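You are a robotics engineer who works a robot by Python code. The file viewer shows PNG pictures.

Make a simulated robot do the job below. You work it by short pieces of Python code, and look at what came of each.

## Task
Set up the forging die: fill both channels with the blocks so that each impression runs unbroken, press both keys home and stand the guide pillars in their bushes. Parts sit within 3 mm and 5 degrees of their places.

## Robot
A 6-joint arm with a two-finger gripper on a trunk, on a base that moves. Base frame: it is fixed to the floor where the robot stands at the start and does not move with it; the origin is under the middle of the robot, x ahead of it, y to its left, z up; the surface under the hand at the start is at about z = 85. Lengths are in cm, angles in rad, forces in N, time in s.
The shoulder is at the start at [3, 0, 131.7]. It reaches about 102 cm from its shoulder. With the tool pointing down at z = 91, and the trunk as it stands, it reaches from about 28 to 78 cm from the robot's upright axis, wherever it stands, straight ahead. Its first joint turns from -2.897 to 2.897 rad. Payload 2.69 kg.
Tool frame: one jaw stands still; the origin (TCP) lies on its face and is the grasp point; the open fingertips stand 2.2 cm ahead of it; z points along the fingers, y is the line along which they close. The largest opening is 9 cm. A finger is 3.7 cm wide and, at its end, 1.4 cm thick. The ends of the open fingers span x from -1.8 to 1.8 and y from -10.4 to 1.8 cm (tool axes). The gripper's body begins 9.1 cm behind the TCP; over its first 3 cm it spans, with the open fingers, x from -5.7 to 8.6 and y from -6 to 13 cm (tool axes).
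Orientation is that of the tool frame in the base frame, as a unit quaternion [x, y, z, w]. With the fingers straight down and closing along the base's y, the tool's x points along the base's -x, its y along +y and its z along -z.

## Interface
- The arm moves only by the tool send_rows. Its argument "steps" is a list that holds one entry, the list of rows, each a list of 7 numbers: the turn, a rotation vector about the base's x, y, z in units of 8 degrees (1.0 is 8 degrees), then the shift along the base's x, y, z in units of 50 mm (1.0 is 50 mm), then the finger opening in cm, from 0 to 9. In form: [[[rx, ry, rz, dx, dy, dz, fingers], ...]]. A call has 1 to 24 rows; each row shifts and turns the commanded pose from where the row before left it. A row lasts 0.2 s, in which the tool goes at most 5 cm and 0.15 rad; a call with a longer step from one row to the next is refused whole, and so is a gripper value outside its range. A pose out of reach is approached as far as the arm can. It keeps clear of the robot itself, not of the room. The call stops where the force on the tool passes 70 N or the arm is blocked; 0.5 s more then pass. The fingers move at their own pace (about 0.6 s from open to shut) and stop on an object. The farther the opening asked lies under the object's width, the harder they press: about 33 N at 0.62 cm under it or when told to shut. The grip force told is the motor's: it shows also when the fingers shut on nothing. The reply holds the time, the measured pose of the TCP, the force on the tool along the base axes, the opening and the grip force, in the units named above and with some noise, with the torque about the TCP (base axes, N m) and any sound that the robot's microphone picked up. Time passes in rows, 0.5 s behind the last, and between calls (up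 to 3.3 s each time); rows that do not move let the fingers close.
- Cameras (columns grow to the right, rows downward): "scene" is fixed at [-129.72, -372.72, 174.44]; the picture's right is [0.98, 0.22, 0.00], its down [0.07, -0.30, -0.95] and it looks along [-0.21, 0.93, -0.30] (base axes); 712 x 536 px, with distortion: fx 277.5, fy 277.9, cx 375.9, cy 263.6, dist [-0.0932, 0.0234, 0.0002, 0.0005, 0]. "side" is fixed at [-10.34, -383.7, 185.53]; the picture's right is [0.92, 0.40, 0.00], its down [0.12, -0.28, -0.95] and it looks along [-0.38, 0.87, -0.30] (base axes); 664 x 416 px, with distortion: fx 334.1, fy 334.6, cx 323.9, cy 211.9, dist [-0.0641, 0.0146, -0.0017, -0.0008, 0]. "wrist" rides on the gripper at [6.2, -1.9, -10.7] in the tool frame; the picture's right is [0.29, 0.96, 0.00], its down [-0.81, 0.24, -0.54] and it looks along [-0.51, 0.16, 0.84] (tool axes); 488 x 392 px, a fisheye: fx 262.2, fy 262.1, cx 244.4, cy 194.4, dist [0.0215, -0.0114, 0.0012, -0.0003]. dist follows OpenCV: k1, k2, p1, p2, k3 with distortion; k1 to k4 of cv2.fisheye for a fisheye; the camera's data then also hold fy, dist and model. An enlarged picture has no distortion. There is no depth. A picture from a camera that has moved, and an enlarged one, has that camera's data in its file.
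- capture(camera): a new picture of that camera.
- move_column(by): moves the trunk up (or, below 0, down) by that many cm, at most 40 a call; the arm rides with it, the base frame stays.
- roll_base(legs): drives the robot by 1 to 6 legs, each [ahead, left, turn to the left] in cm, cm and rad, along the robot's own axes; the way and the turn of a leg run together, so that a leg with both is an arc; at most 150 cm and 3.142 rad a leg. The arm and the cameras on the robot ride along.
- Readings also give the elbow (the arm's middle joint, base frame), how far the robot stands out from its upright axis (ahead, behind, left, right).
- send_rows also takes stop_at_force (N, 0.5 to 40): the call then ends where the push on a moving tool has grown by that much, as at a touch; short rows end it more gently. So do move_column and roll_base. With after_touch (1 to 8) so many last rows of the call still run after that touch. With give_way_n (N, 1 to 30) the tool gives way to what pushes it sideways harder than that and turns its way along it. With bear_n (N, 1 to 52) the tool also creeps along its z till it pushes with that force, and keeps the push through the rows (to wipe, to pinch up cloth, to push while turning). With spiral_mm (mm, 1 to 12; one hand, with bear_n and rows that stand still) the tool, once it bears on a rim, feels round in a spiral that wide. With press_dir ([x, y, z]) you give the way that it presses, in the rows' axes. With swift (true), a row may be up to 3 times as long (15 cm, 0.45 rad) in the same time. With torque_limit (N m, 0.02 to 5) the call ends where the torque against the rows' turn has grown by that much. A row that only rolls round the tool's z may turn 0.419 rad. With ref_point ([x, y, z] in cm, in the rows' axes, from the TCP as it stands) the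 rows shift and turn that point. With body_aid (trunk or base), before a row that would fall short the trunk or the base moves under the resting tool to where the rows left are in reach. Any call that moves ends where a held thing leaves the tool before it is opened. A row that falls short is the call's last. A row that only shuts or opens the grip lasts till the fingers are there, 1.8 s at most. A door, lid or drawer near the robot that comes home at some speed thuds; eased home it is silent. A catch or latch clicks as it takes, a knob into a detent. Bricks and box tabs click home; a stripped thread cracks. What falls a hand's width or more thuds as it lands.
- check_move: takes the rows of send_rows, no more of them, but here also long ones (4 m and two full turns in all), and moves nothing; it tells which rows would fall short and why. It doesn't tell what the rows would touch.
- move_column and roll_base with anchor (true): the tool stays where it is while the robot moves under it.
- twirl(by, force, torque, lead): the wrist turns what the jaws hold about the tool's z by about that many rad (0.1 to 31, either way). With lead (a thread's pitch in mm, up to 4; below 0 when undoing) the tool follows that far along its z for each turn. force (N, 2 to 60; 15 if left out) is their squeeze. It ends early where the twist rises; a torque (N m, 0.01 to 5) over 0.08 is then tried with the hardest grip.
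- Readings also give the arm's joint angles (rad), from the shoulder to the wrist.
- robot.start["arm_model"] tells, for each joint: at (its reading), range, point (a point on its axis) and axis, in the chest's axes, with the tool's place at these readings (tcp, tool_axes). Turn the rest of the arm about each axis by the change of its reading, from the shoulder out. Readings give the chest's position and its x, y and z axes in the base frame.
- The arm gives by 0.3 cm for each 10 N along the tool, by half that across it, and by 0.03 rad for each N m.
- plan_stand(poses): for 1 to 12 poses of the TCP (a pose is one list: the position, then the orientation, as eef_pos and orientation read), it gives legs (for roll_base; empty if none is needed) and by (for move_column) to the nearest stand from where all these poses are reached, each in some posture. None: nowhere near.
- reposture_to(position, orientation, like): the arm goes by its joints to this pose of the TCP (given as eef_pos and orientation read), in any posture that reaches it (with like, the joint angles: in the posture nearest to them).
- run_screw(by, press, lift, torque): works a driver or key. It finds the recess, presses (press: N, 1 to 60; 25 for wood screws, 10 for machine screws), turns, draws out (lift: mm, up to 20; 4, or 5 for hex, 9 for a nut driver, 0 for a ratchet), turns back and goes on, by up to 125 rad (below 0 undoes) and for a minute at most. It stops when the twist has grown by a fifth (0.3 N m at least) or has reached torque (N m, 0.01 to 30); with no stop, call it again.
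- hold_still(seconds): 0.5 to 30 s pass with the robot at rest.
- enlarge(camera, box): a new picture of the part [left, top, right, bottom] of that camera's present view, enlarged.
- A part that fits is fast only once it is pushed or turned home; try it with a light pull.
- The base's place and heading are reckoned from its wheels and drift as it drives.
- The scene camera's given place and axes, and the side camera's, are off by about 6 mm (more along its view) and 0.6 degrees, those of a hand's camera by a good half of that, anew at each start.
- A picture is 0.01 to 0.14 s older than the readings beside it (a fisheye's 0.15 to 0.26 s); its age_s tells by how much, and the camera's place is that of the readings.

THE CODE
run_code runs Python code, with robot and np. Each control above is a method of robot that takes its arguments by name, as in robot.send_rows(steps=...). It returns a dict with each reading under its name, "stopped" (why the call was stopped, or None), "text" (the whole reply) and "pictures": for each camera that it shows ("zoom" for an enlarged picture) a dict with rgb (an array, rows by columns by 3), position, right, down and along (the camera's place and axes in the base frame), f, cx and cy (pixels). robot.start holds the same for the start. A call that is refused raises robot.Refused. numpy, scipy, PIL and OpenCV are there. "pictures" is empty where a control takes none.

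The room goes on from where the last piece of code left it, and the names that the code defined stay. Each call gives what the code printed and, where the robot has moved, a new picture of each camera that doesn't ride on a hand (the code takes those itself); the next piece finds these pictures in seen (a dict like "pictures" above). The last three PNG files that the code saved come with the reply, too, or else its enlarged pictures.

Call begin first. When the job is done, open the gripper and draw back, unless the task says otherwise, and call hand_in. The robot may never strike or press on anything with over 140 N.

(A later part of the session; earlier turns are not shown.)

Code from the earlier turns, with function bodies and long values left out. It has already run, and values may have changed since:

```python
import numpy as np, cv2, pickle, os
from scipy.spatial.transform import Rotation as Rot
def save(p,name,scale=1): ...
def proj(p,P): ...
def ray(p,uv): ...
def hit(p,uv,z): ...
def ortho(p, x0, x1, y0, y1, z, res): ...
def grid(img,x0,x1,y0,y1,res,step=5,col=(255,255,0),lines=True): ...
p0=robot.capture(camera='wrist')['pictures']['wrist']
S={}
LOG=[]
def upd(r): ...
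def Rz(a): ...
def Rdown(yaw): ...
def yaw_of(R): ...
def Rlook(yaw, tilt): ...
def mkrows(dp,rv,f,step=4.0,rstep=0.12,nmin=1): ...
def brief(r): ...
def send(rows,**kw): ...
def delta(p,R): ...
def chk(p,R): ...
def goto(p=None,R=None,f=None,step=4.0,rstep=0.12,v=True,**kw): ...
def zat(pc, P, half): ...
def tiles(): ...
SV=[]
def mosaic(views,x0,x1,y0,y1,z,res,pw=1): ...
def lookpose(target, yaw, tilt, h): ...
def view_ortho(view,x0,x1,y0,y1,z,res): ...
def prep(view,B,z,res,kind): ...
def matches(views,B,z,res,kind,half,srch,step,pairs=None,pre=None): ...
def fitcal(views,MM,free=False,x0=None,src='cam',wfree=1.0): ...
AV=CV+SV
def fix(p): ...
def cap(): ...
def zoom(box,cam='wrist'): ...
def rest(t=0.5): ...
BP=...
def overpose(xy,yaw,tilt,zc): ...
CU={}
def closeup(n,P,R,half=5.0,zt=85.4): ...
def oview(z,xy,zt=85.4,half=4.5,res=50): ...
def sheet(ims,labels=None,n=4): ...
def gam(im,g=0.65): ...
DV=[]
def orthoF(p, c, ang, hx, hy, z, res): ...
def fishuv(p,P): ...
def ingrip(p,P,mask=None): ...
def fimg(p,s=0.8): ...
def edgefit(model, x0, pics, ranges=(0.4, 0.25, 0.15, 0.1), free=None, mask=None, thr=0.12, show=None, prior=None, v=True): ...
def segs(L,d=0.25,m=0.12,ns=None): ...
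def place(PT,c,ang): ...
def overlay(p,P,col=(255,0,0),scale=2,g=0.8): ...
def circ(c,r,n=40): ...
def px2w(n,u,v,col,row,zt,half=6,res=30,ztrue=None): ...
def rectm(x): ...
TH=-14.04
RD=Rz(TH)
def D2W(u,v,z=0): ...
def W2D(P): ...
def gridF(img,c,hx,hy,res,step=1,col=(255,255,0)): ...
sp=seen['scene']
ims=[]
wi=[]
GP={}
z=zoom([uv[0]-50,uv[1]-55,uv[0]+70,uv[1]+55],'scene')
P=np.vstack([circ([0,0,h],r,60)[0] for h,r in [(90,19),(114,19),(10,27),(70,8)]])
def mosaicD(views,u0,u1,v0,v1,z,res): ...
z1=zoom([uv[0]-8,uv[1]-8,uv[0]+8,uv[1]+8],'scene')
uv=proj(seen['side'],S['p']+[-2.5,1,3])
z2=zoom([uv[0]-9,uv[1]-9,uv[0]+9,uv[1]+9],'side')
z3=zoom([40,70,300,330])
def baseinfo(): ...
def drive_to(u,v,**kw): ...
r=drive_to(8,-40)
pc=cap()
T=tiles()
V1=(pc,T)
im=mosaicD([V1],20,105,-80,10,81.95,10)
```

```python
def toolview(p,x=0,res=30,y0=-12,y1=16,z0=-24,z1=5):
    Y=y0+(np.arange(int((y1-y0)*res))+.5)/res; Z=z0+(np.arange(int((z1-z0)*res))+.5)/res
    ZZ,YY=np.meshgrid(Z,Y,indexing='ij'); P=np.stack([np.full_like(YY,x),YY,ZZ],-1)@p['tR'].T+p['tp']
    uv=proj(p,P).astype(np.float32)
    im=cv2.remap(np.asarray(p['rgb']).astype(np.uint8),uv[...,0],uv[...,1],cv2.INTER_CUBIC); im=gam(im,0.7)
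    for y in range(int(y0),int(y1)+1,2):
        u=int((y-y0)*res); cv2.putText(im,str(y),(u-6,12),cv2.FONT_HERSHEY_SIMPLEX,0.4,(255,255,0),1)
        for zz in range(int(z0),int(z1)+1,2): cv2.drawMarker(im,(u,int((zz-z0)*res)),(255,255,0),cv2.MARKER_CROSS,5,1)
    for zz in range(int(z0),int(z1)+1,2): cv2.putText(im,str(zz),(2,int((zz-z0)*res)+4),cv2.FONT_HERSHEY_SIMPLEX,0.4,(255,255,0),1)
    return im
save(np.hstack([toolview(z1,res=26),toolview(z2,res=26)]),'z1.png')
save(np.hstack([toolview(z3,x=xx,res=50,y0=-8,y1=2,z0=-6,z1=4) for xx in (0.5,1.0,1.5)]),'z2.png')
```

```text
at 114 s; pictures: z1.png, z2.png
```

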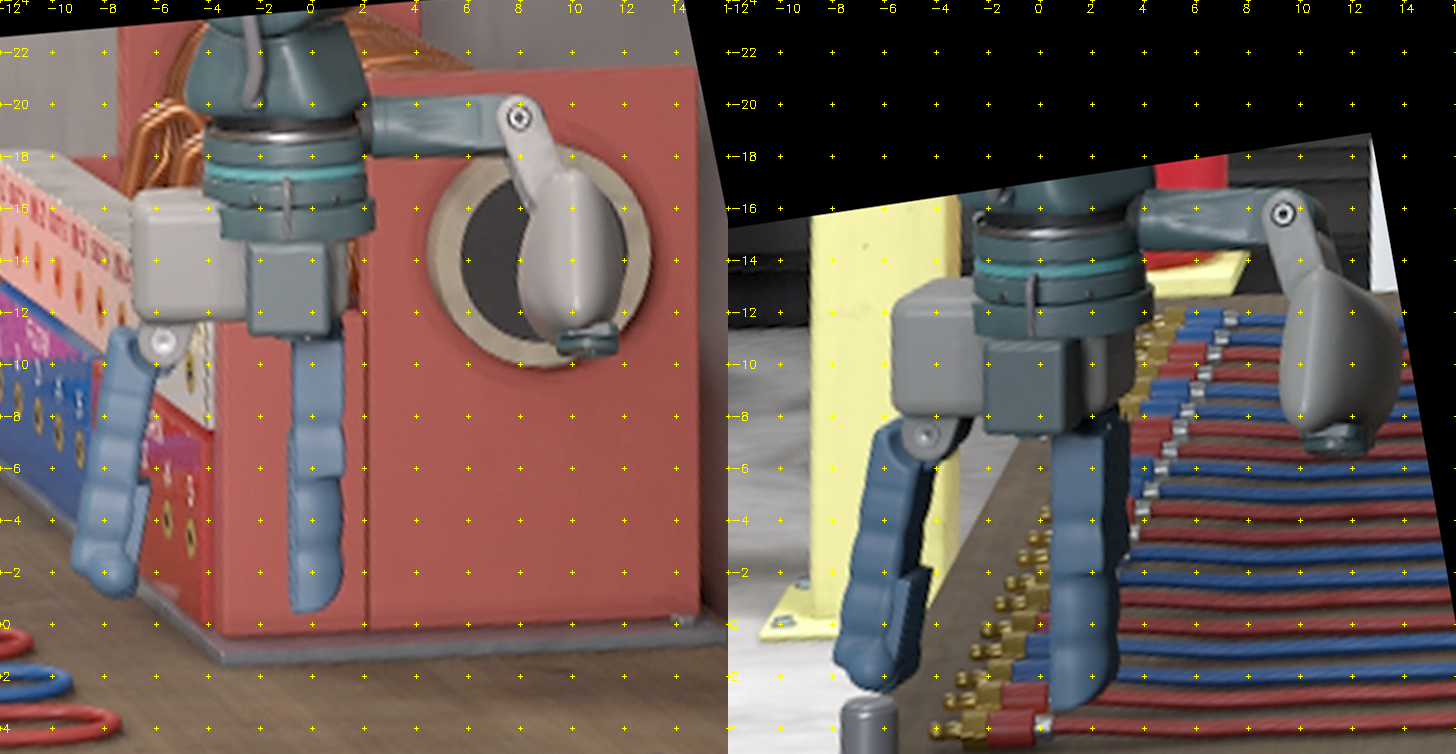

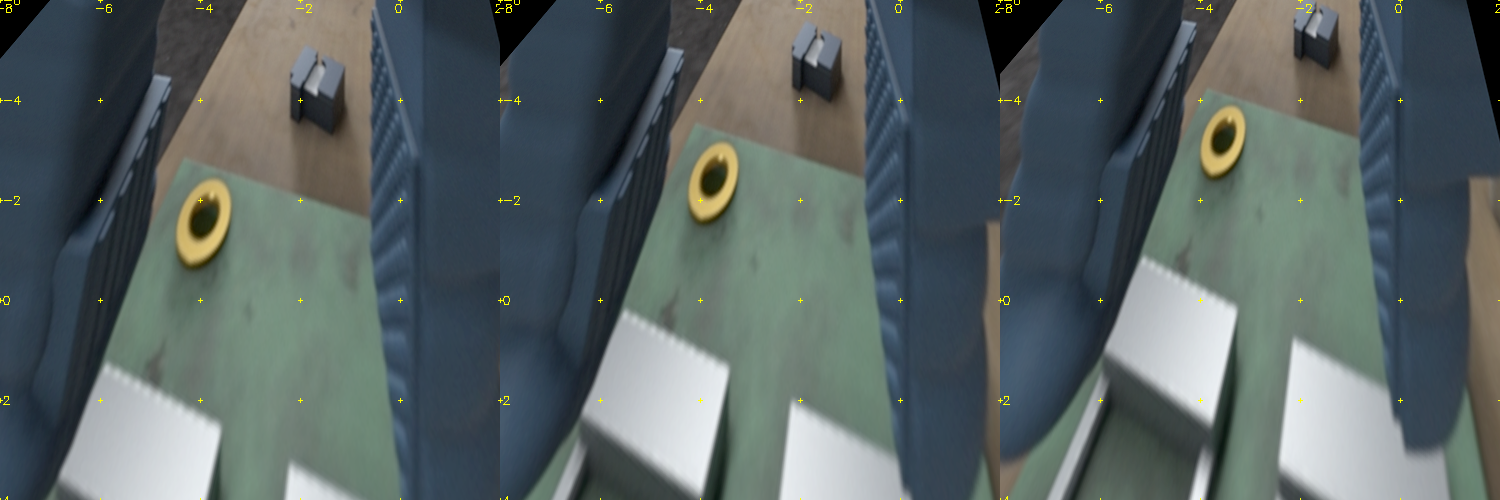

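```python
GPTS=np.array([(x,y,z) for x in(-5.7,9.2) for y in(-6,3) for z in(-9,-17)]+[(x,13.3,z) for x in(-4,4) for z in(-7.5,-18)]+[(x,y,z) for x in(-1.9,1.9) for y,z in((-11,0),(1.8,2.2))]+[(x,y,-26) for x in(-6,6) for y in(-6,6)],float)
def wall(P,R): return ((GPTS@R.T+P)@RD)[:,0].max()
def turn_to(yaw,P=None,tilt=0,**kw):
    # turn about the vertical by the way that the wrist joint allows
    b=baseinfo(); az=np.degrees(np.arctan2(S['p'][1]-b[1],S['p'][0]-b[0]))
    cur=az-np.degrees(S['q'][6]); y0=yaw_of(S['R']); y0+=360*round((cur-y0)/360)
    n=int(np.ceil(abs(yaw-y0)/120)); P0=S['p'].copy(); P=P0 if P is None else np.array(P,float)
    for i in range(1,max(n,1)+1):
        s=i/max(n,1); r=goto(P0+(P-P0)*s,Rlook(y0+(yaw-y0)*s,tilt),v=(i>=n),**kw)
        if r['stopped']: print('STOPPED',r['text']); break
    return r
turn_to(140,[60,-45,108],5)
for n,yaw,t,back in [('R1',160,18,3),('R2',155,18,3),('R3',150,12,0),('R4',145,18,2),('R5',145,9,0),('R6',135,14,0),('R7',130,9,0),('R8',120,9,0),('R9',120,9,0)]:
    xy=np.array(BP[n])-back*RD[:2,0]
    P,R=overpose(xy,yaw,t,112.5)
    c=chk(P,R); print(n,np.round(P,1),'wall',round(wall(P,R),1),c['text'])
    if 'every row is in reach' in c['text'] and wall(P,R)<98: closeup(n,P,R)
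ns=[n for n in CU if n[0]=='R']
save(sheet([gam(oview(CU[n][-1],BP[n],res=40)) for n in ns],ns),'o.png')
```

```text
p=[ 59.98 -45.06 108.03] yaw=140.1 F=[0.0, 0.7, 0.1] T=[0.02, -0.01, -0.05] w=8.94 g=0.1 stop=None
R1 [ 73.7 -27.6 100.3] wall 84.8 every row is in reach
p=[ 73.7  -27.68 100.32] yaw=160.7 F=[0.7, -0.7, 0.2] T=[0.01, 0.02, 0.0] w=8.94 g=0.1 stop=None
R2 [ 76.3 -36.9 100.3] wall 89.8 every row is in reach
p=[ 76.29 -36.91 100.32] yaw=155.7 F=[0.4, -0.4, 0.5] T=[-0.02, 0.03, 0.01] w=8.94 g=0.1 stop=None
R3 [ 72.  -48.6 100.7] wall 90.0 every row is in reach
p=[ 71.86 -48.74 100.7 ] yaw=150.0 F=[0.1, 0.6, 0.1] T=[0.03, 0.02, 0.0] w=8.94 g=0.0 stop=None
R4 [ 73.8 -59.6 100.3] wall 93.5 every row is in reach
p=[ 73.83 -59.31 100.44] yaw=145.9 F=[-0.6, -0.1, 0.1] T=[-0.02, 0.02, 0.01] w=8.94 g=0.0 stop=None
R5 [ 64.  -56.  100.9] wall 84.9 every row is in reach
p=[ 63.87 -56.09 100.9 ] yaw=145.4 F=[1.4, 0.2, 0.4] T=[0.0, 0.02, -0.02] w=8.94 g=0.1 stop=None
R6 [ 68.7 -71.3 100.5] wall 92.5 every row is in reach
p=[ 68.97 -71.3  100.44] yaw=135.7 F=[-0.3, -0.3, 0.0] T=[0.0, 0.0, -0.03] w=8.94 g=0.1 stop=None
R7 [ 57.  -73.4 100.9] wall 82.7 every row is in reach
p=[ 56.87 -73.36 101.01] yaw=129.9 F=[-0.2, 0.5, 0.3] T=[-0.04, 0.01, 0.02] w=8.94 g=0.1 stop=None
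R8 [ 34.  -69.1 100.9] wall 59.1 every row is in reach
p=[ 34.17 -69.15 100.99] yaw=120.4 F=[0.0, -0.5, 0.2] T=[0.02, 0.01, 0.0] w=8.94 g=0.0 stop=None
R9 [ 25.2 -61.  100.9] wall 48.6 would fall short: row 4 (row 4: joint 3 at its end (1 is at the shoulder); short by 1.2 cm and 0.0 rad; the last pose is in reach with the trunk moved by 5.0 cm; with body_aid the robot looks for a place from which the rows are in reach)
at 140 s; pictures: scene, side, o.png
```

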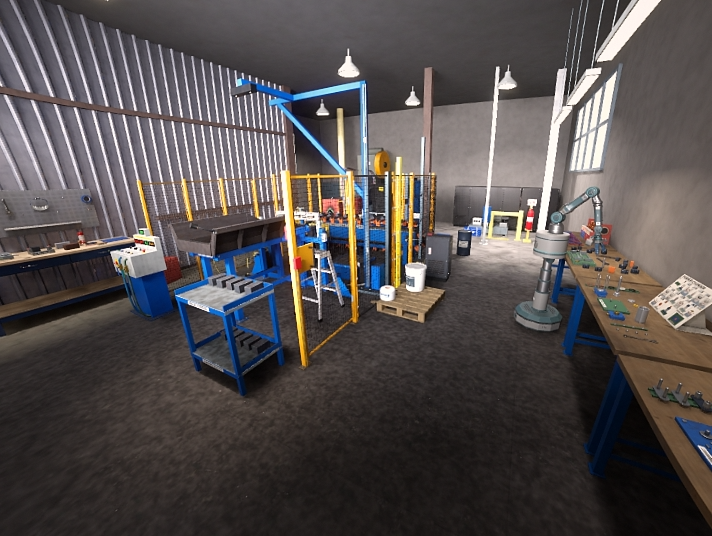

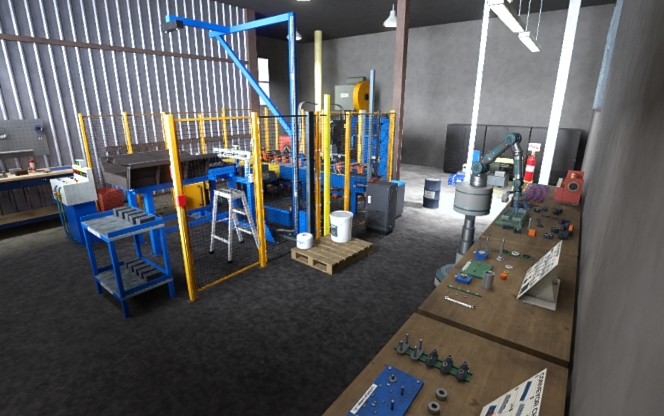

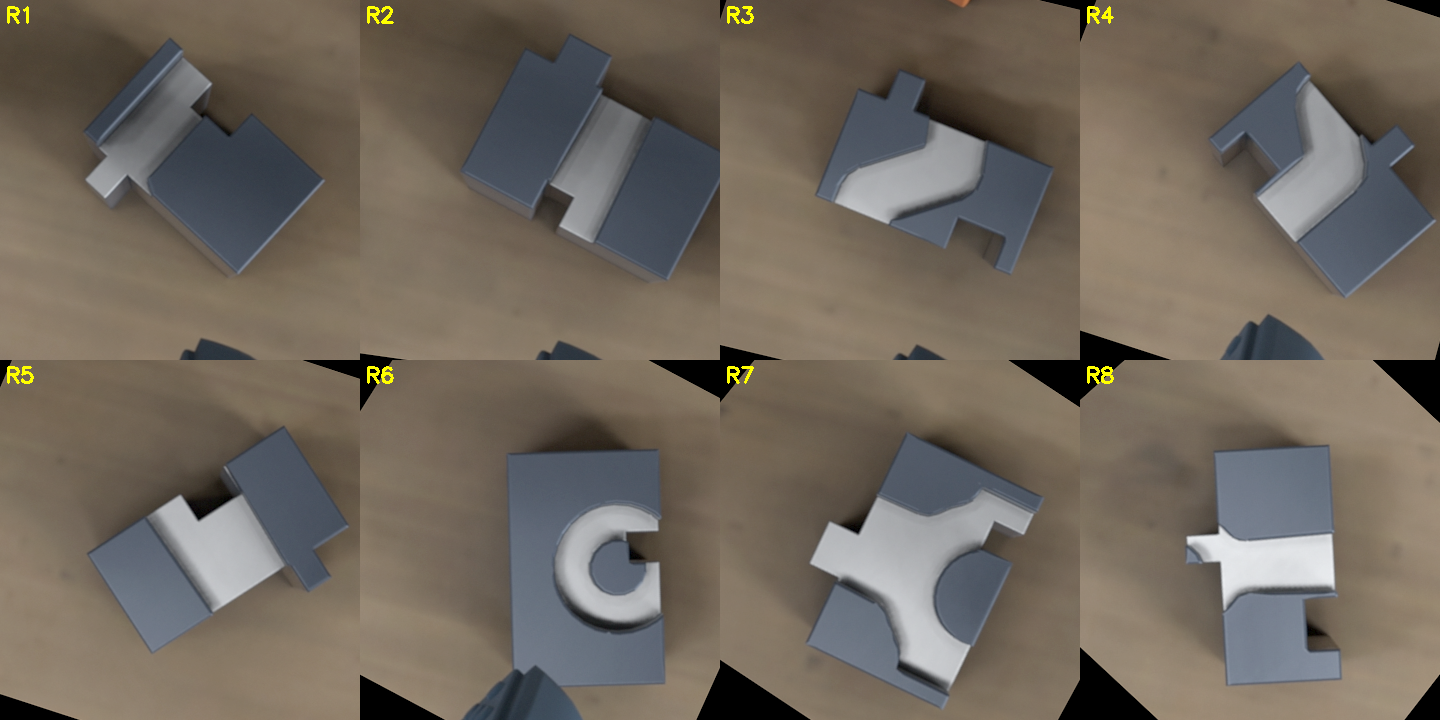

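```python
BP['R2']=(81,-39.3)
BP['K2']=tuple(D2W(64.5,-60.5)[:2]); BP['K1']=tuple(D2W(92,-26.5)[:2]); BP['P2']=tuple(D2W(61.5,-47)[:2])
turn_to(30,[34,-66,104],5)
for n,yaw,t,back,zc in [('R9',30,9,0,112.5),('K2',60,9,0,114),('P2',90,9,0,118),('K1',150,18,3,114)]:
    xy=np.array(BP[n])-back*RD[:2,0]
    P,R=overpose(xy,yaw,t,zc)
    c=chk(P,R); print(n,np.round(P,1),'wall',round(wall(P,R),1),c['text'])
    if 'every row is in reach' in c['text'] and wall(P,R)<98: closeup(n,P,R,half=6)
ns=['R9','K2','P2','K1']
save(sheet([gam(oview(CU[n][-1],BP[n],res=40,zt={'R':85.4,'K':87,'P':92}[n[0]])) for n in ns],ns),'o.png')
```

```text
p=[ 33.93 -65.81 104.07] yaw=29.8 F=[-0.4, -0.4, 0.7] T=[-0.02, 0.02, -0.01] w=8.94 g=0.2 stop=None
R9 [ 31.9 -60.7 100.9] wall 56.1 every row is in reach
p=[ 31.95 -60.68 100.86] yaw=30.4 F=[-0.7, 1.2, 0.4] T=[0.01, -0.04, 0.0] w=8.94 g=0.2 stop=None
K2 [ 49.  -69.7 102.4] wall 75.5 every row is in reach
p=[ 48.94 -70.04 102.42] yaw=60.3 F=[0.1, -0.1, -0.3] T=[-0.05, 0.02, 0.04] w=8.94 g=0.0 stop=None
P2 [ 46.9 -56.  106.4] wall 70.2 every row is in reach
p=[ 46.79 -56.04 106.39] yaw=90.2 F=[-0.4, 0.2, -0.1] T=[0.0, 0.01, 0.0] w=8.94 g=0.2 stop=None
K1 [ 77.1 -46.7 101.8] wall 93.3 every row is in reach
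p=[ 77.41 -46.52 101.81] yaw=150.7 F=[-0.5, 0.2, 0.7] T=[0.03, -0.01, -0.01] w=8.94 g=0.1 stop=None
at 153 s; pictures: scene, side, o.png
```

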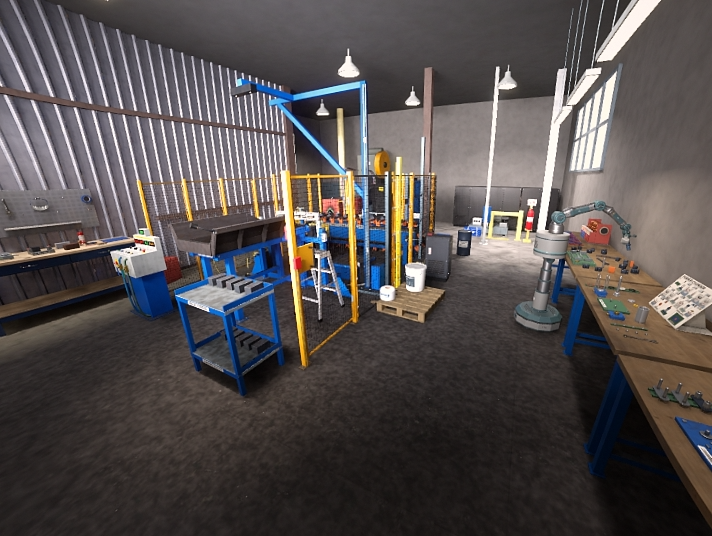

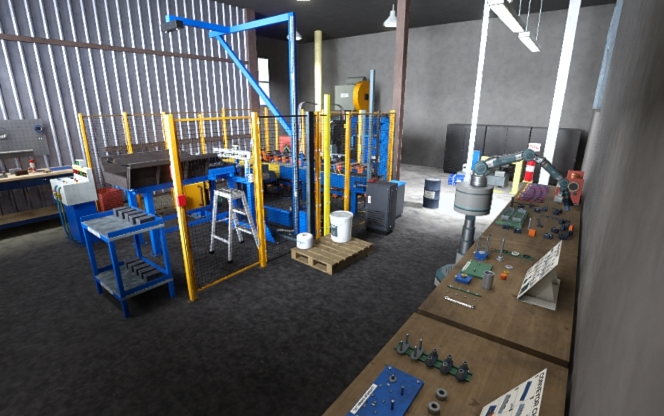

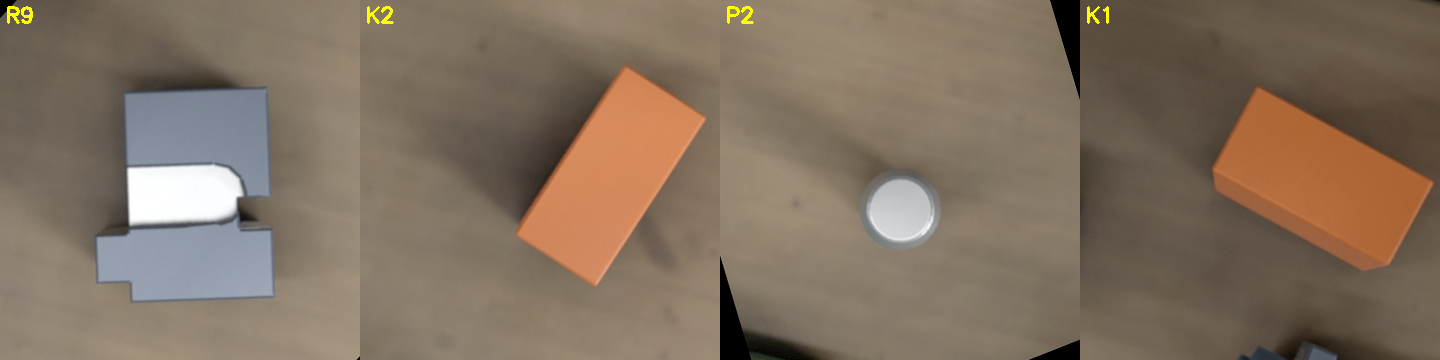

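```python
CL={'L1':[(128,47),(87,277),(270,72),(122,87),(117,120),(274,232),(267,277)],
'L2':[(478,39),(442,268),(606,58),(461,149),(453,202),(613,224),(609,250)],
'L3':[(791,99),(999,119),(780,224),(891,109),(941,114)],
'L4':[(1125,130),(1320,59),(1175,267),(1189,107),(1222,95),(1204,293),(1249,276)],
'L5':[(39,549),(226,644),(107,416),(66,563),(93,577),(213,432),(253,455)],
'L6':[(399,496),(591,418),(452,629),(428,486),(455,476),(558,620),(600,603)],
'L7':[(916,413),(998,632),(803,456),(927,442),(946,492),(817,582),(826,607)],
'R1':[(170,38),(324,181),(84,131),(212,83),(250,114),(86,180),(106,200)],
'R2':[(461,170),(668,279),(527,50),(533,206),(562,221),(570,34),(612,55)],
'R3':[(816,194),(1011,273),(858,89),(946,248),(994,266),(900,70),(926,80)],
'R4':[(1209,139),(1346,297),(1299,63),(1223,152),(1255,194),(1397,126),(1414,146)],
'R5':[(88,553),(284,426),(152,653),(181,495),(223,468),(309,591),(331,576)],
'R6':[(658,450),(664,683),(508,454),(660,531),(661,563)],
'R7':[(1044,497),(944,708),(907,433),(1025,535),(1012,565),(829,521),(810,562)],
'R8':[(1329,445),(1341,679),(1215,451),(1337,597),(1340,651),(1186,536),(1187,563)],
'R9':[(267,87),(274,295),(125,93),(270,196),(272,229),(96,236),(98,282)]}
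h7=r'''
def outline(W,L,go,gw,to,tw,z=0,gd=0.85,tl=0.8):
    h=L/2; w=W/2
    pts=[(-h,w),(-h,go+gw/2),(-h+gd,go+gw/2),(-h+gd,go-gw/2),(-h,go-gw/2),(-h,-w),(h,-w)]
    if tw>0: pts+=[(h,to-tw/2),(h+tl,to-tw/2),(h+tl,to+tw/2),(h,to+tw/2)]
    pts+=[(h,w)]
    return [(a,b,z) for a,b in pts]
def polysegs(pts,ns=None): 
    return segs([(pts[i],pts[(i+1)%len(pts)]) for i in range(len(pts))],ns=ns,m=0.1)
def polyns(pts,d=0.15): return [max(2,int(np.linalg.norm(np.subtract(pts[i],pts[(i+1)%len(pts)]))/d)) for i in range(len(pts))]
def blockmodel(x0):
    ns=polyns(outline(*x0[4:10]))
    return lambda x: place(polysegs(outline(*x[4:10],z=x[3]),ns),x[:2],x[2])
'''
exec(h7)
BK={}
for n,pts in CL.items():
    c0=(82,-38) if n=='R2' else BP[n]
    Q=np.array([[c0[0]+4.5-(v%360+.5)/40,c0[1]+4.5-(u%360+.5)/40] for u,v in pts])
    if n=='R2': Q[1]=[c0[0]+4.5-279.5/40,c0[1]+4.5-308.5/40]
    e=Q[1]-Q[0]; W=np.linalg.norm(e); e/=W; ex=np.array([-e[1],e[0]]); L=(Q[2]-Q[0])@ex
    if L<0: ex=-ex; L=-L
    ey=np.array([-ex[1],ex[0]]); c=(Q[0]+Q[1])/2+ex*L/2
    g=(Q[3:5]-c)@ey; t=(Q[5:7]-c)@ey if len(Q)>5 else np.zeros(2)
    BK[n]=np.array([c[0],c[1],np.degrees(np.arctan2(ex[1],ex[0])),85.4,W,L,g.mean(),abs(g[0]-g[1]),t.mean(),abs(t[0]-t[1])])
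# height from the many views of L1, L4 
old=[t for pc,T in AV+DV for t in T]
for n in ['L1','L2','L4']:
    x=edgefit(blockmodel(BK[n]),BK[n],old+CU[n],free=[0,1,2,3,4,5],ranges=(0.3,0.2,0.15,0.12,0.12))
```

```text
fit n=1175 med=0.037 [47.743, -1.201, -100.346, 85.141, 5.816, 3.675, 1.492, 0.834, -1.561, 1.138]
fit n=364 med=0.022 [50.008, 14.683, -98.668, 85.686, 5.711, 3.242, -0.555, 1.34, -1.476, 0.658]
fit n=817 med=0.036 [63.992, 4.063, -161.241, 85.822, 5.172, 3.67, -0.455, 0.878, -1.531, 1.203]
at 153 s; pictures: none, as the robot has not moved
```

```python
def topm(x):
    cx,cy,a,z,W,L=x[:6]; h=L/2; w=W/2
    Ls=[((-h,w,z),(h,w,z)),((-h,-w,z),(h,-w,z)),((h,w,z),(h,w-1.5,z)),((-h,-w,z),(-h,-w+1.5,z)),((-h,w,z),(-h,w-.7,z)),((h,-w,z),(h,-w+.6,z))]
    return place(segs(Ls,ns=[20,20,8,8,3,3]),(cx,cy),a)
for z0 in (85.0,85.4,85.8):
    x0=BK['L1'][:6].copy(); x0[3]=z0
    x=edgefit(topm,x0,old+CU['L1'],ranges=(0.3,0.2,0.15,0.12,0.12))
ims=[]
xx=BK['L1'].copy(); xx[:6]=x
P=blockmodel(xx)(xx)[0]
for k,I,q,nn,sc in edgefit.obs:
    p=(old+CU['L1'])[k]; c=proj(p,[x[0],x[1],84])
    if len(I)>40 and 70<c[0]<418 and 70<c[1]<418:
        im=overlay(p,P,scale=3,g=.6); u,v=(c*3).astype(int); ims.append(im[v-200:v+200,u-200:u+200])
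save(sheet(ims[:8]),'o.png')
```

```text
fit n=503 med=0.025 [47.766, -1.18, -100.448, 85.012, 5.839, 3.573]
fit n=545 med=0.025 [47.731, -1.277, -100.409, 85.723, 5.796, 3.585]
fit n=560 med=0.029 [47.736, -1.267, -100.335, 85.738, 5.794, 3.587]
at 153 s; pictures: o.png
```

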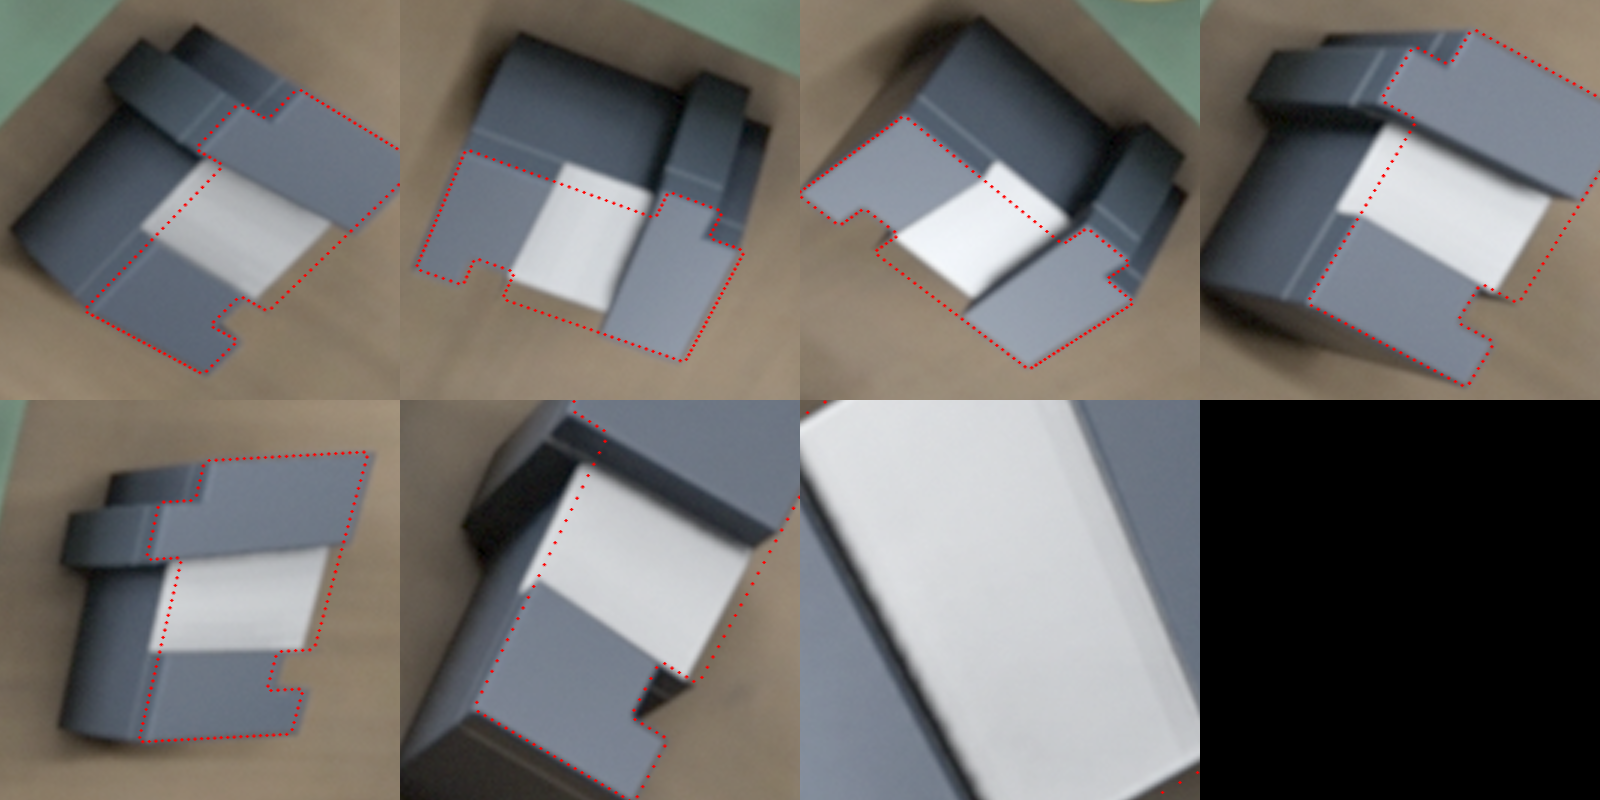

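```python
ZT=85.74
for n in BK:
    x0=BK[n].copy(); c=CU[n][-1]['position']; k=(c[2]-ZT)/(c[2]-x0[3])
    x0[:2]=c[:2]+(x0[:2]-c[:2])*k; x0[4:]*=k; x0[3]=ZT
    free=[0,1,2,4,5,6,7]+([8,9] if x0[9]>0 else [])
    BK[n]=edgefit(blockmodel(x0),x0,CU[n][-1:],free=free,ranges=(0.15,0.1,0.08),v=False)
    x=BK[n]; print(n,'uv',np.round(W2D(x[:2])[:2],2),'ang %.1f W %.2f L %.2f groove %.2f %.2f tongue %.2f %.2f med %.3f'%(x[2],*x[4:],edgefit.med))
def canon(n,res=40,hx=3.4,hy=3.0):
    x=BK[n]; return gam(orthoF(CU[n][-1],x[:2],x[2]+90,hx,hy,ZT-0.2,res))
ns=sorted(BK,key=lambda n:BK[n][4]>5.5)
save(sheet([canon(n,res=36) for n in ns],ns,n=8 if sum(BK[n][4]>5.5 for n in BK)==8 else 6),'o.png')
```

```text
L1 uv [46.7  10.36] ang -100.3 W 5.73 L 3.53 groove 1.47 0.90 tongue -1.53 1.07 med 0.004
L2 uv [44.94 26.37] ang -98.7 W 5.70 L 3.22 groove -0.51 1.36 tongue -1.48 0.63 med 0.004
L3 uv [53.11 35.69] ang 174.3 W 5.16 L 3.08 groove 0.48 1.23 tongue 0.00 0.00 med 0.003
Traceback (most recent call last):
  File "code27", line 7, in <module>
    BK[n]=edgefit(blockmodel(x0),x0,CU[n][-1:],free=free,ranges=(0.15,0.1,0.08),v=False)
          ~~~~~~~^^^^^^^^^^^^^^^^^^^^^^^^^^^^^^^^^^^^^^^^^^^^^^^^^^^^^^^^^^^^^^^^^^^^^^^
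IndexError: index 74 is out of bounds for axis 0 with size 74
at 153 s; pictures: none, as the robot has not moved
```

```python
def outline(W,L,go,gw,to,tw,z=0,gd=0.85,tl=0.8):
    h=L/2; w=W/2
    pts=[(-h,w),(-h,go+gw/2),(-h+gd,go+gw/2),(-h+gd,go-gw/2),(-h,go-gw/2),(-h,-w),(h,-w)]
    if tw!=0: pts+=[(h,to-tw/2),(h+tl,to-tw/2),(h+tl,to+tw/2),(h,to+tw/2)]
    pts+=[(h,w)]
    return [(a,b,z) for a,b in pts]
for n in BK:
    x0=BK[n].copy(); c=CU[n][-1]['position']; k=(c[2]-ZT)/(c[2]-x0[3])
    x0[:2]=c[:2]+(x0[:2]-c[:2])*k; x0[4:]*=k; x0[3]=ZT
    free=[0,1,2,4,5,6,7]+([8,9] if x0[9]>0 else [])
    BK[n]=edgefit(blockmodel(x0),x0,CU[n][-1:],free=free,ranges=(0.15,0.1,0.08),v=False,prior=lambda x:(x-x0)*0.03)
    x=BK[n]; print(n,'uv',np.round(W2D(x[:2])[:2],2),'ang %.1f W %.2f L %.2f groove %.2f %.2f tongue %.2f %.2f med %.3f'%(x[2],*x[4:],edgefit.med))
def canon(n,res=40,hx=3.4,hy=3.0):
    x=BK[n]; return gam(orthoF(CU[n][-1],x[:2],x[2]+90,hx,hy,ZT-0.2,res))
ns=sorted(BK,key=lambda n:BK[n][4]>5.5)
save(sheet([canon(n,res=36) for n in ns],ns,n=8 if sum(BK[n][4]>5.5 for n in BK)==8 else 6),'o.png')
```

```text
L1 uv [46.7  10.36] ang -100.3 W 5.73 L 3.53 groove 1.48 0.90 tongue -1.53 1.07 med 0.004
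L2 uv [44.94 26.37] ang -98.7 W 5.70 L 3.22 groove -0.51 1.36 tongue -1.48 0.63 med 0.003
L3 uv [53.1  35.68] ang 174.2 W 5.16 L 3.08 groove 0.48 1.23 tongue 0.00 0.00 med 0.004
L4 uv [61.18 19.52] ang -160.0 W 5.15 L 3.56 groove -0.49 0.72 tongue -1.52 1.10 med 0.004
L5 uv [66.72 30.92] ang -27.1 W 5.17 L 3.66 groove 1.50 0.80 tongue -0.46 1.21 med 0.002
L6 uv [77.88 21.99] ang -157.5 W 5.19 L 3.49 groove -1.47 0.75 tongue 0.48 1.15 med 0.003
L7 uv [80.17 31.38] ang 110.9 W 5.73 L 3.00 groove -1.51 1.33 tongue 0.48 0.65 med 0.003
R1 uv [84.71 -8.78] ang 137.5 W 5.11 L 3.18 groove -0.43 1.24 tongue -1.41 0.69 med 0.004
R2 uv [ 89.46 -18.25] ang -28.9 W 5.78 L 3.41 groove 0.47 0.76 tongue 1.52 1.18 med 0.008
R3 uv [ 85.89 -30.45] ang -22.1 W 5.18 L 2.80 groove -1.50 1.32 tongue 1.52 0.70 med 0.002
R4 uv [ 91.28 -41.64] ang -49.0 W 5.16 L 2.92 groove 1.50 1.31 tongue -0.51 0.67 med 0.005
R5 uv [ 80.64 -40.09] ang -147.0 W 5.78 L 2.88 groove 0.44 1.24 tongue 1.50 0.67 med 0.002
R6 uv [ 87.13 -54.65] ang 91.6 W 5.77 L 3.73 groove -0.52 0.77 tongue 0.00 0.00 med 0.003
R7 uv [ 77.02 -59.73] ang 64.4 W 5.72 L 3.73 groove -1.46 0.77 tongue 0.49 1.17 med 0.004
R8 uv [ 53.42 -61.61] ang 93.1 W 5.71 L 2.78 groove 1.48 1.44 tongue -0.50 0.67 med 0.002
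R9 uv [ 43.18 -55.85] ang 92.0 W 5.11 L 3.48 groove 0.52 0.87 tongue 1.51 1.10 med 0.002
at 153 s; pictures: o.png
```

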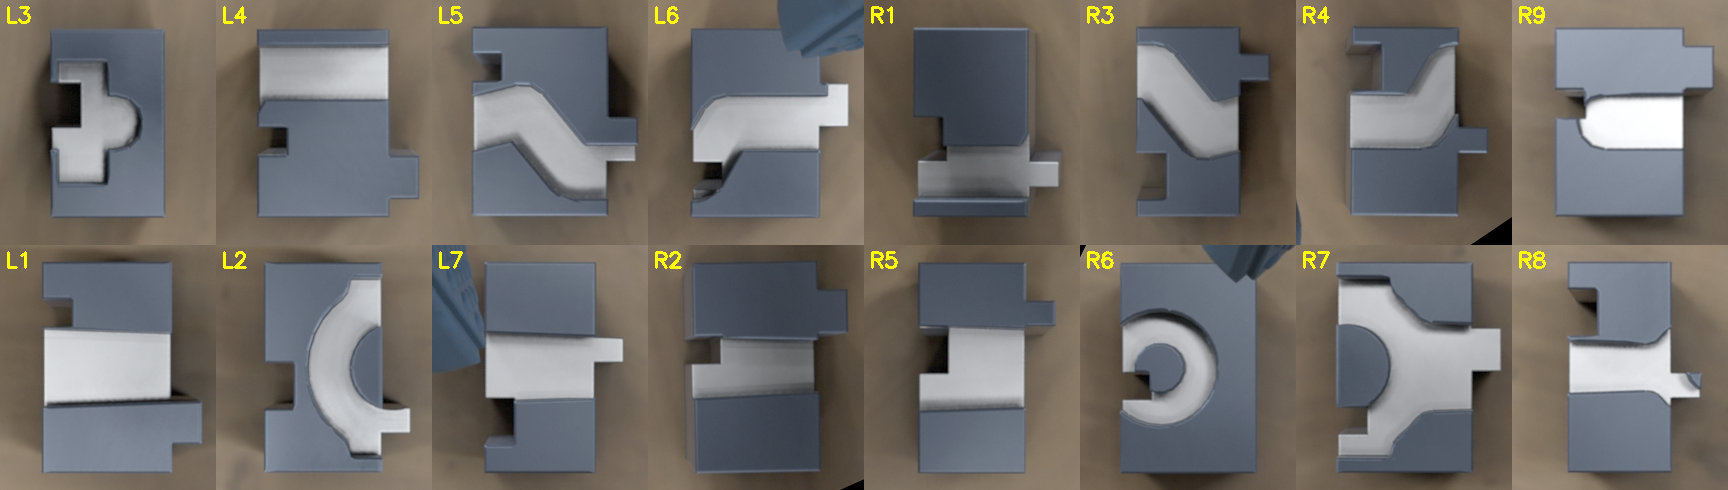

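```python
SEQ={'n':['R9','R4','L4','R3','L5','R1','L6','L3'],'f':['L2','R7','R5','L1','L7','R2','R8','R6']}
UC={'n':38.69,'f':49.09}; HW={'n':3.4,'f':3.7}; V0=-4.89; V1_=-34.49
def die_local():
    Ls=[]
    for ch,(to,tw) in {'n':(0.5,0.65),'f':(-0.5,1.15)}.items():
        u=UC[ch]; w=HW[ch]; z=87.95
        pts=[(u+w,V0+2.4,z),(u+w,V0,z),(u+to+tw/2,V0,z),(u+to+tw/2,V0-.8,z),(u+to-tw/2,V0-.8,z),(u+to-tw/2,V0,z),(u-w,V0,z),(u-w,V0+2.4,z)]
        Ls+=[(pts[i],pts[(i+1)%8]) for i in range(8)]
        z=87.56; pts=[(u+w,V1_,z),(u+w,V1_-2.39,z),(u-w,V1_-2.39,z),(u-w,V1_,z)]
        Ls+=[(pts[i],pts[(i+1)%4]) for i in range(4)]
    return segs(Ls,d=0.25)
DL=die_local()
BF=W2D([49.758,-10.915,85.57]); BN=W2D([25.237,-51.163,85.55]); print(BF,BN)
# rails: fit the top flat's edges
def railm(x):
    z,o,i=x; Ls=[]
    for ch in 'nf':
        for s in (1,-1):
            Ls+=[((UC[ch]+s*(HW[ch]-i),V0-1,z),(UC[ch]+s*(HW[ch]-i),V1_+1,z)),((UC[ch]+s*(HW[ch]-o),V0-1,z),(UC[ch]+s*(HW[ch]-o),V1_+1,z))]
    return place(segs(Ls,ns=[30]*8),(0,0),TH)
xr=edgefit(railm,[86.2,0,0.55],[t for pc,T in DV for t in T[:3]],ranges=(0.2,0.15,0.12))
goto([60,-45,108],Rlook(140,5)); turn_to(-104,D2W(44,-36,104),5)
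def diem(PT): return lambda x: (lambda q:(q[0]+[0,0,x[3]],q[1]))(place((PT[0]-[44,-20,0],PT[1]),x[:2],x[2]))
DX=np.r_[D2W(44,-20)[:2],TH,0]
rest(); pc=cap(); T=tiles(); DX=edgefit(diem(DL),DX,T,ranges=(0.8,0.5,0.3,0.15),free=[0,1,2])
for i in range(8):
    r=goto(v=False); a=np.array(r['eef_pos']); r2=rest(); pc=cap(); z=zat(pc,D2W(44,-35,87.5),9)
    x=edgefit(diem(DL),DX,[z],ranges=(0.3,0.15,0.1),v=False)
    print(a,r2['eef_pos'],z['raw'][0],'cam-tool',np.round(z['raw'][0]-S['p'],2),'die',np.round(x,3),r2['joint angles'])
```

```text
[50.91952979  1.48232073 85.57      ] [ 36.89518936 -43.51211027  85.55      ]
fit n=439 med=0.032 [86.044, -0.065, 0.542]
p=[ 59.96 -44.94 107.76] yaw=140.0 F=[-0.1, -0.3, -0.2] T=[-0.02, -0.01, 0.0] w=8.94 g=0.2 stop=None
p=[ 34.04 -45.61 103.98] yaw=-103.3 F=[-0.1, 0.7, 0.1] T=[-0.02, -0.01, 0.0] w=8.94 g=0.0 stop=None
fit n=222 med=0.017 [37.66, -30.391, -14.451, 0.0]
[ 34.04 -45.58 103.99] [34.04, -45.58, 103.99] [ 33.84 -40.05 115.21] cam-tool [-0.2   5.53 11.22] die [ 37.636 -30.409 -14.352  -0.147] [0.194, 0.545, 0.0, 2.445, 0.452, 0.194, 1.161]
[ 34.04 -45.58 103.99] [34.04, -45.58, 103.99] [ 33.84 -40.05 115.21] cam-tool [-0.2   5.53 11.22] die [ 37.643 -30.413 -14.385  -0.149] [0.194, 0.545, 0.0, 2.445, 0.452, 0.194, 1.161]
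[ 34.04 -45.58 103.99] [34.04, -45.58, 103.99] [ 33.84 -40.05 115.21] cam-tool [-0.2   5.53 11.22] die [ 37.639 -30.411 -14.365  -0.149] [0.194, 0.545, 0.0, 2.445, 0.452, 0.194, 1.161]
[ 34.04 -45.58 103.99] [34.04, -45.58, 103.99] [ 33.84 -40.05 115.21] cam-tool [-0.2   5.53 11.22] die [ 37.639 -30.411 -14.364  -0.146] [0.194, 0.545, 0.0, 2.445, 0.452, 0.194, 1.161]
[ 34.04 -45.58 103.99] [34.04, -45.58, 103.99] [ 33.84 -40.05 115.21] cam-tool [-0.2   5.53 11.22] die [ 37.641 -30.411 -14.369  -0.146] [0.194, 0.545, 0.0, 2.445, 0.452, 0.194, 1.161]
[ 34.04 -45.58 103.99] [34.04, -45.58, 103.99] [ 33.84 -40.05 115.21] cam-tool [-0.2   5.53 11.22] die [ 37.641 -30.41  -14.363  -0.149] [0.194, 0.545, 0.0, 2.445, 0.452, 0.194, 1.161]
[ 34.04 -45.58 103.99] [34.04, -45.58, 103.99] [ 33.84 -40.05 115.21] cam-tool [-0.2   5.53 11.22] die [ 37.64  -30.412 -14.372  -0.147] [0.194, 0.545, 0.0, 2.445, 0.452, 0.194, 1.161]
[ 34.04 -45.58 103.99] [34.04, -45.58, 103.99] [ 33.84 -40.05 115.21] cam-tool [-0.2   5.53 11.22] die [ 37.639 -30.412 -14.375  -0.15 ] [0.194, 0.545, 0.0, 2.445, 0.452, 0.194, 1.161]
at 171 s; pictures: scene, side, 460_zoom.png, 464_zoom.png, 468_zoom.png
```

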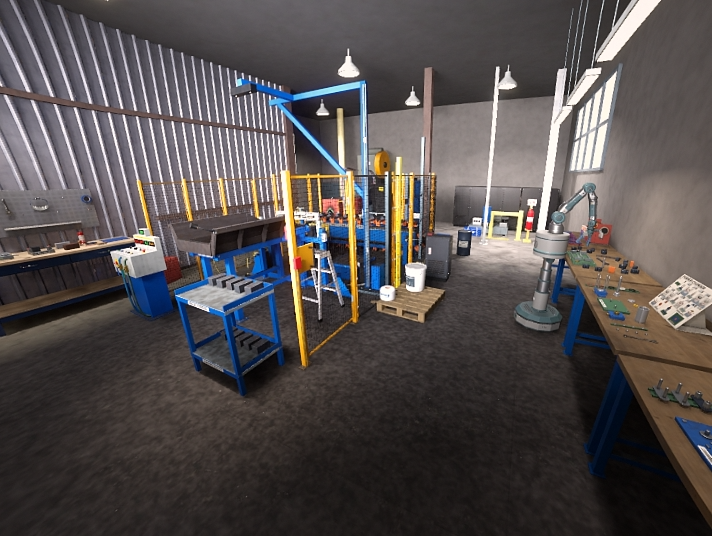

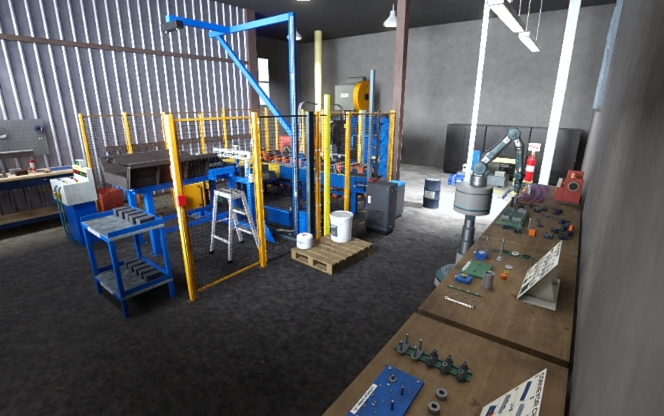

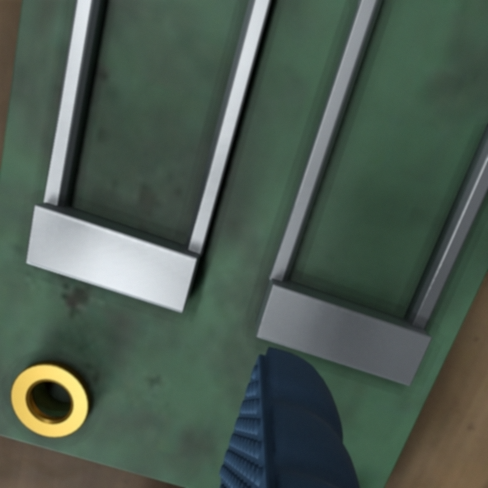

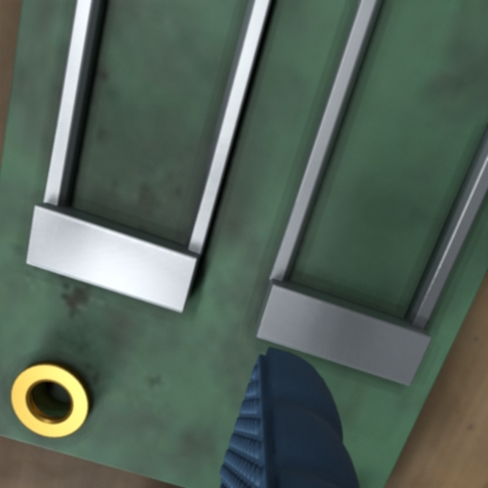

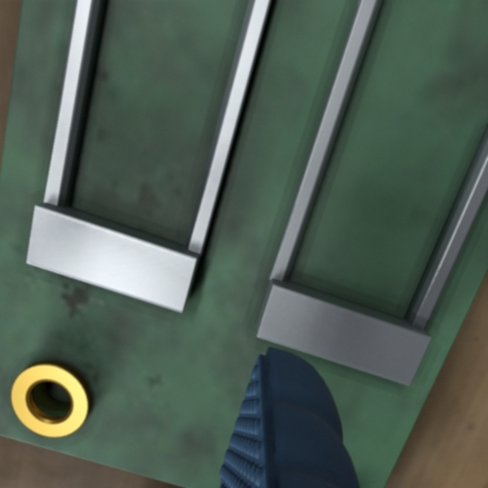

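```python
def campose_in_die(z,x):
    # camera position in die axes given the fitted die pose x
    return Rz(x[2]).T@(z['position']-np.array([x[0],x[1],x[3]]))+[44,-20,0]
def step(dp,rv=(0,0,0),**kw): return send(mkrows(np.array(dp,float),np.array(rv,float),S['f'],**{k:kw.pop(k) for k in ('step','nmin') if k in kw}),**kw)
def loc6(z,PT,x0):
    def m(x):
        R=Rz(x[2])@Rot.from_rotvec([x[4]/100,x[5]/100,0]).as_matrix()
        return (PT[0]-[44,-20,86])@R.T+[x[0],x[1],86+x[3]],PT[1]@R.T
    x=edgefit(m,np.r_[x0[:4],0,0],z,ranges=(0.4,0.2,0.1,0.1),v=False)
    R=Rz(x[2])@Rot.from_rotvec([x[4]/100,x[5]/100,0]).as_matrix()
    return x,R.T@(z[0]['position']-[x[0],x[1],86+x[3]])+[44,-20,86]
cum=np.zeros(3); out=[]
for d in [(0,0,0),(0.1,0,0),(0.1,0,0),(0.1,0,0),(-0.1,0,0),(-0.1,0,0),(-0.1,0,0),(0,0.2,0),(0,-0.2,0),(0,0,-2),(0,0,2),(3,0,0),(-3,0,0)]:
    step(RD@np.array(d)); cum+=d; rest(); pc=cap(); z=zat(pc,D2W(44,-35,87.5),9)
    x=edgefit(diem(DL),DX,[z],ranges=(0.4,0.2,0.1),v=False)
    # where the die lies in the camera's own frame: free of the reading noise
    Rc=np.stack([z['right'],z['down'],z['along']],1)
    pt=Rz(x[2])@np.array([0,-15.7,87.56])+[x[0],x[1],x[3]]
    if not out: Rc0=Rc
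    tr=-(RD.T@Rc0@Rc.T@(pt-z['position']))
    out.append(np.r_[W2D(S['p'])-cum,W2D(z['raw'][0])-cum,tr-cum])
    print(cum.round(1),np.round(out[-1]-out[0],3))
save(np.zeros((8,8,3)),'o.png')
```

```text
[0. 0. 0.] [0. 0. 0. 0. 0. 0. 0. 0. 0.]
[0.1 0.  0. ] [-0.073 -0.065 -0.05   0.118 -0.048  0.06   0.027 -0.014  0.015]
[0.2 0.  0. ] [-0.079  0.092 -0.12  -0.016  0.005  0.06  -0.     0.063  0.018]
[0.3 0.  0. ] [ 0.027  0.01   0.07  -0.004 -0.07   0.15   0.027  0.049  0.028]
[0.2 0.  0. ] [-0.045 -0.044  0.05  -0.064 -0.007  0.03   0.029  0.036  0.038]
[0.1 0.  0. ] [ 0.004  0.078 -0.06  -0.01   0.053 -0.05   0.01   0.045 -0.029]
[0. 0. 0.] [ 0.092  0.044 -0.09  -0.007 -0.012  0.04   0.017  0.044 -0.033]
[0.  0.2 0. ] [-0.107 -0.021  0.01   0.002 -0.127 -0.04  -0.04  -0.034 -0.022]
[0. 0. 0.] [-0.005  0.061 -0.08  -0.022  0.005  0.08   0.027  0.049  0.002]
[ 0.  0. -2.] [-0.126  0.092  0.1   -0.099  0.109  0.07  -0.07   0.037  0.001]
[0. 0. 0.] [-0.095  0.131 -0.03  -0.097 -0.065 -0.07  -0.006  0.008 -0.055]
[3. 0. 0.] [-0.131  0.109  0.03  -0.01  -0.005  0.1   -0.017  0.042  0.02 ]
[0. 0. 0.] [-0.107 -0.027  0.16  -0.107 -0.068  0.06  -0.047  0.057  0.051]
at 184 s; pictures: scene, side, o.png
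```

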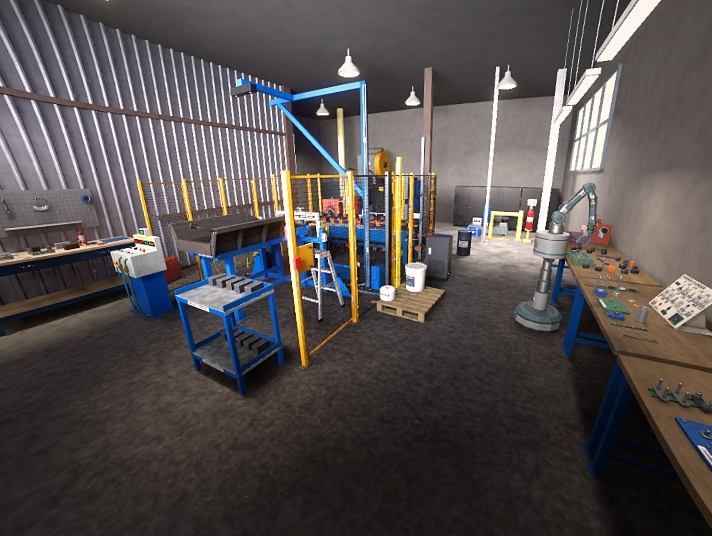

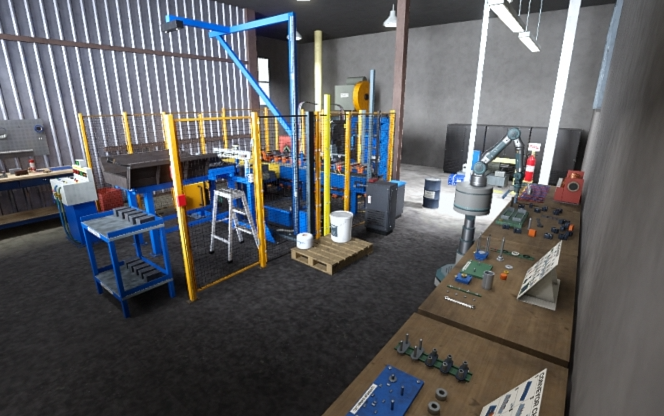

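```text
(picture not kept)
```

```python
smp=[v[0] for v in AV+DV]+[z for n in CU for z in CU[n]]
RCT=Rot.from_matrix(np.mean([p['tR'].T@p['raw'][1] for p in smp],0)).as_matrix()
TCT=np.mean([p['tR'].T@(p['raw'][0]-p['tp']) for p in smp],0); print(len(smp),RCT.round(4),TCT)
def toolpose(p):
    c,Rc=p['raw']; U,_,Vt=np.linalg.svd(Rc); R=(U@Vt)@RCT.T
    return c-R@TCT,R
def tri(obs):
    A=np.zeros((3,3)); b=np.zeros(3)
    for p,uv in obs:
        d=ray(p,np.array(uv,float)); Mx=np.eye(3)-np.outer(d,d); A+=Mx; b+=Mx@p['position']
    return np.linalg.solve(A,b)
# pillar tops
def crops(pics,P,half,k=8,res=300,minang=0):
    out=[]
    for i,p in enumerate(pics):
        uv=proj(p,np.array(P,float)); d=(P-p['position'])@p['along']; h=p['f']*half/max(d,1e-3); H,W=p['rgb'].shape[:2]
        if d>0 and h*0.6<uv[0]<W-h*0.6 and h*0.6<uv[1]<H-h*0.6 and not ingrip(p,np.array(P,float)[None])[0]: out.append((h,i,uv))
    out.sort(key=lambda t:-t[0]); return out[:k]
def showcrops(pics,P,half,M=None,k=8,res=340):
    ims=[]
    for h,i,uv in crops(pics,np.array(P,float),half,k):
        s=res/(2*h); A=np.array([[s,0,res/2-s*uv[0]],[0,s,res/2-s*uv[1]]])
        im=gam(cv2.warpAffine(np.asarray(pics[i]['rgb']),A,(res,res),flags=cv2.INTER_CUBIC),0.75)
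        if M is not None:
            for q in proj(pics[i],M):
                u,v=A@np.r_[q,1]
                if abs(u)<3e3 and abs(v)<3e3: cv2.circle(im,(int(u*16),int(v*16)),14,(255,0,0),-1,cv2.LINE_AA,4)
        cv2.putText(im,str(i),(5,20),cv2.FONT_HERSHEY_SIMPLEX,0.6,(255,255,0),1); ims.append(im)
    return ims
P1=D2W(35,25.5); P2=D2W(61,-46.5)
def pilm(c,r,h): return np.vstack([circ([c[0],c[1],z],r,24)[0] for z in (81.95,81.95+h)])
ims=showcrops(old,[P1[0],P1[1],87],7,pilm(P1,1.2,10),4)+showcrops(old,[P2[0],P2[1],87],7,pilm(P2,1.0,10),4)
K2=D2W(64.5,-60.5); K1=D2W(92,-26.5)
ims+=showcrops(old,[K2[0],K2[1],84.5],5,None,4)+showcrops(old,[K1[0],K1[1],84.5],5,None,4)
save(sheet(ims),'o.png')
# wall distance by texture agreement
def wallview(p,u,v0=-70,v1=0,z0=84,z1=104,res=5):
    V=v0+(np.arange(int((v1-v0)*res))+.5)/res; Z=z1-(np.arange(int((z1-z0)*res))+.5)/res
    ZZ,VV=np.meshgrid(Z,V,indexing='ij'); P=np.stack([np.full_like(VV,u),VV,ZZ],-1)@RD.T
    uv=proj(p,P).astype(np.float32); g=cv2.remap(np.asarray(p['rgb']).astype(np.float32).mean(-1),uv[...,0],uv[...,1],cv2.INTER_LINEAR,borderValue=0)
    m=(uv[...,0]>2)&(uv[...,0]<485)&(uv[...,1]>2)&(uv[...,1]<p['rgb'].shape[0]-3)&~ingrip(p,P)
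    return g,m
save(np.vstack([np.clip((wallview(v[0],101,z0=76,res=8)[0]-60)*3,0,255) for v in SV[:4]]),'z1.png')
```

```text
53 [[ 0.288  -0.8085 -0.5132]
 [ 0.9576  0.2431  0.1544]
 [-0.     -0.536   0.8442]] [  6.16319157  -1.82415418 -10.68739675]
at 184 s; pictures: o.png, z1.png
```

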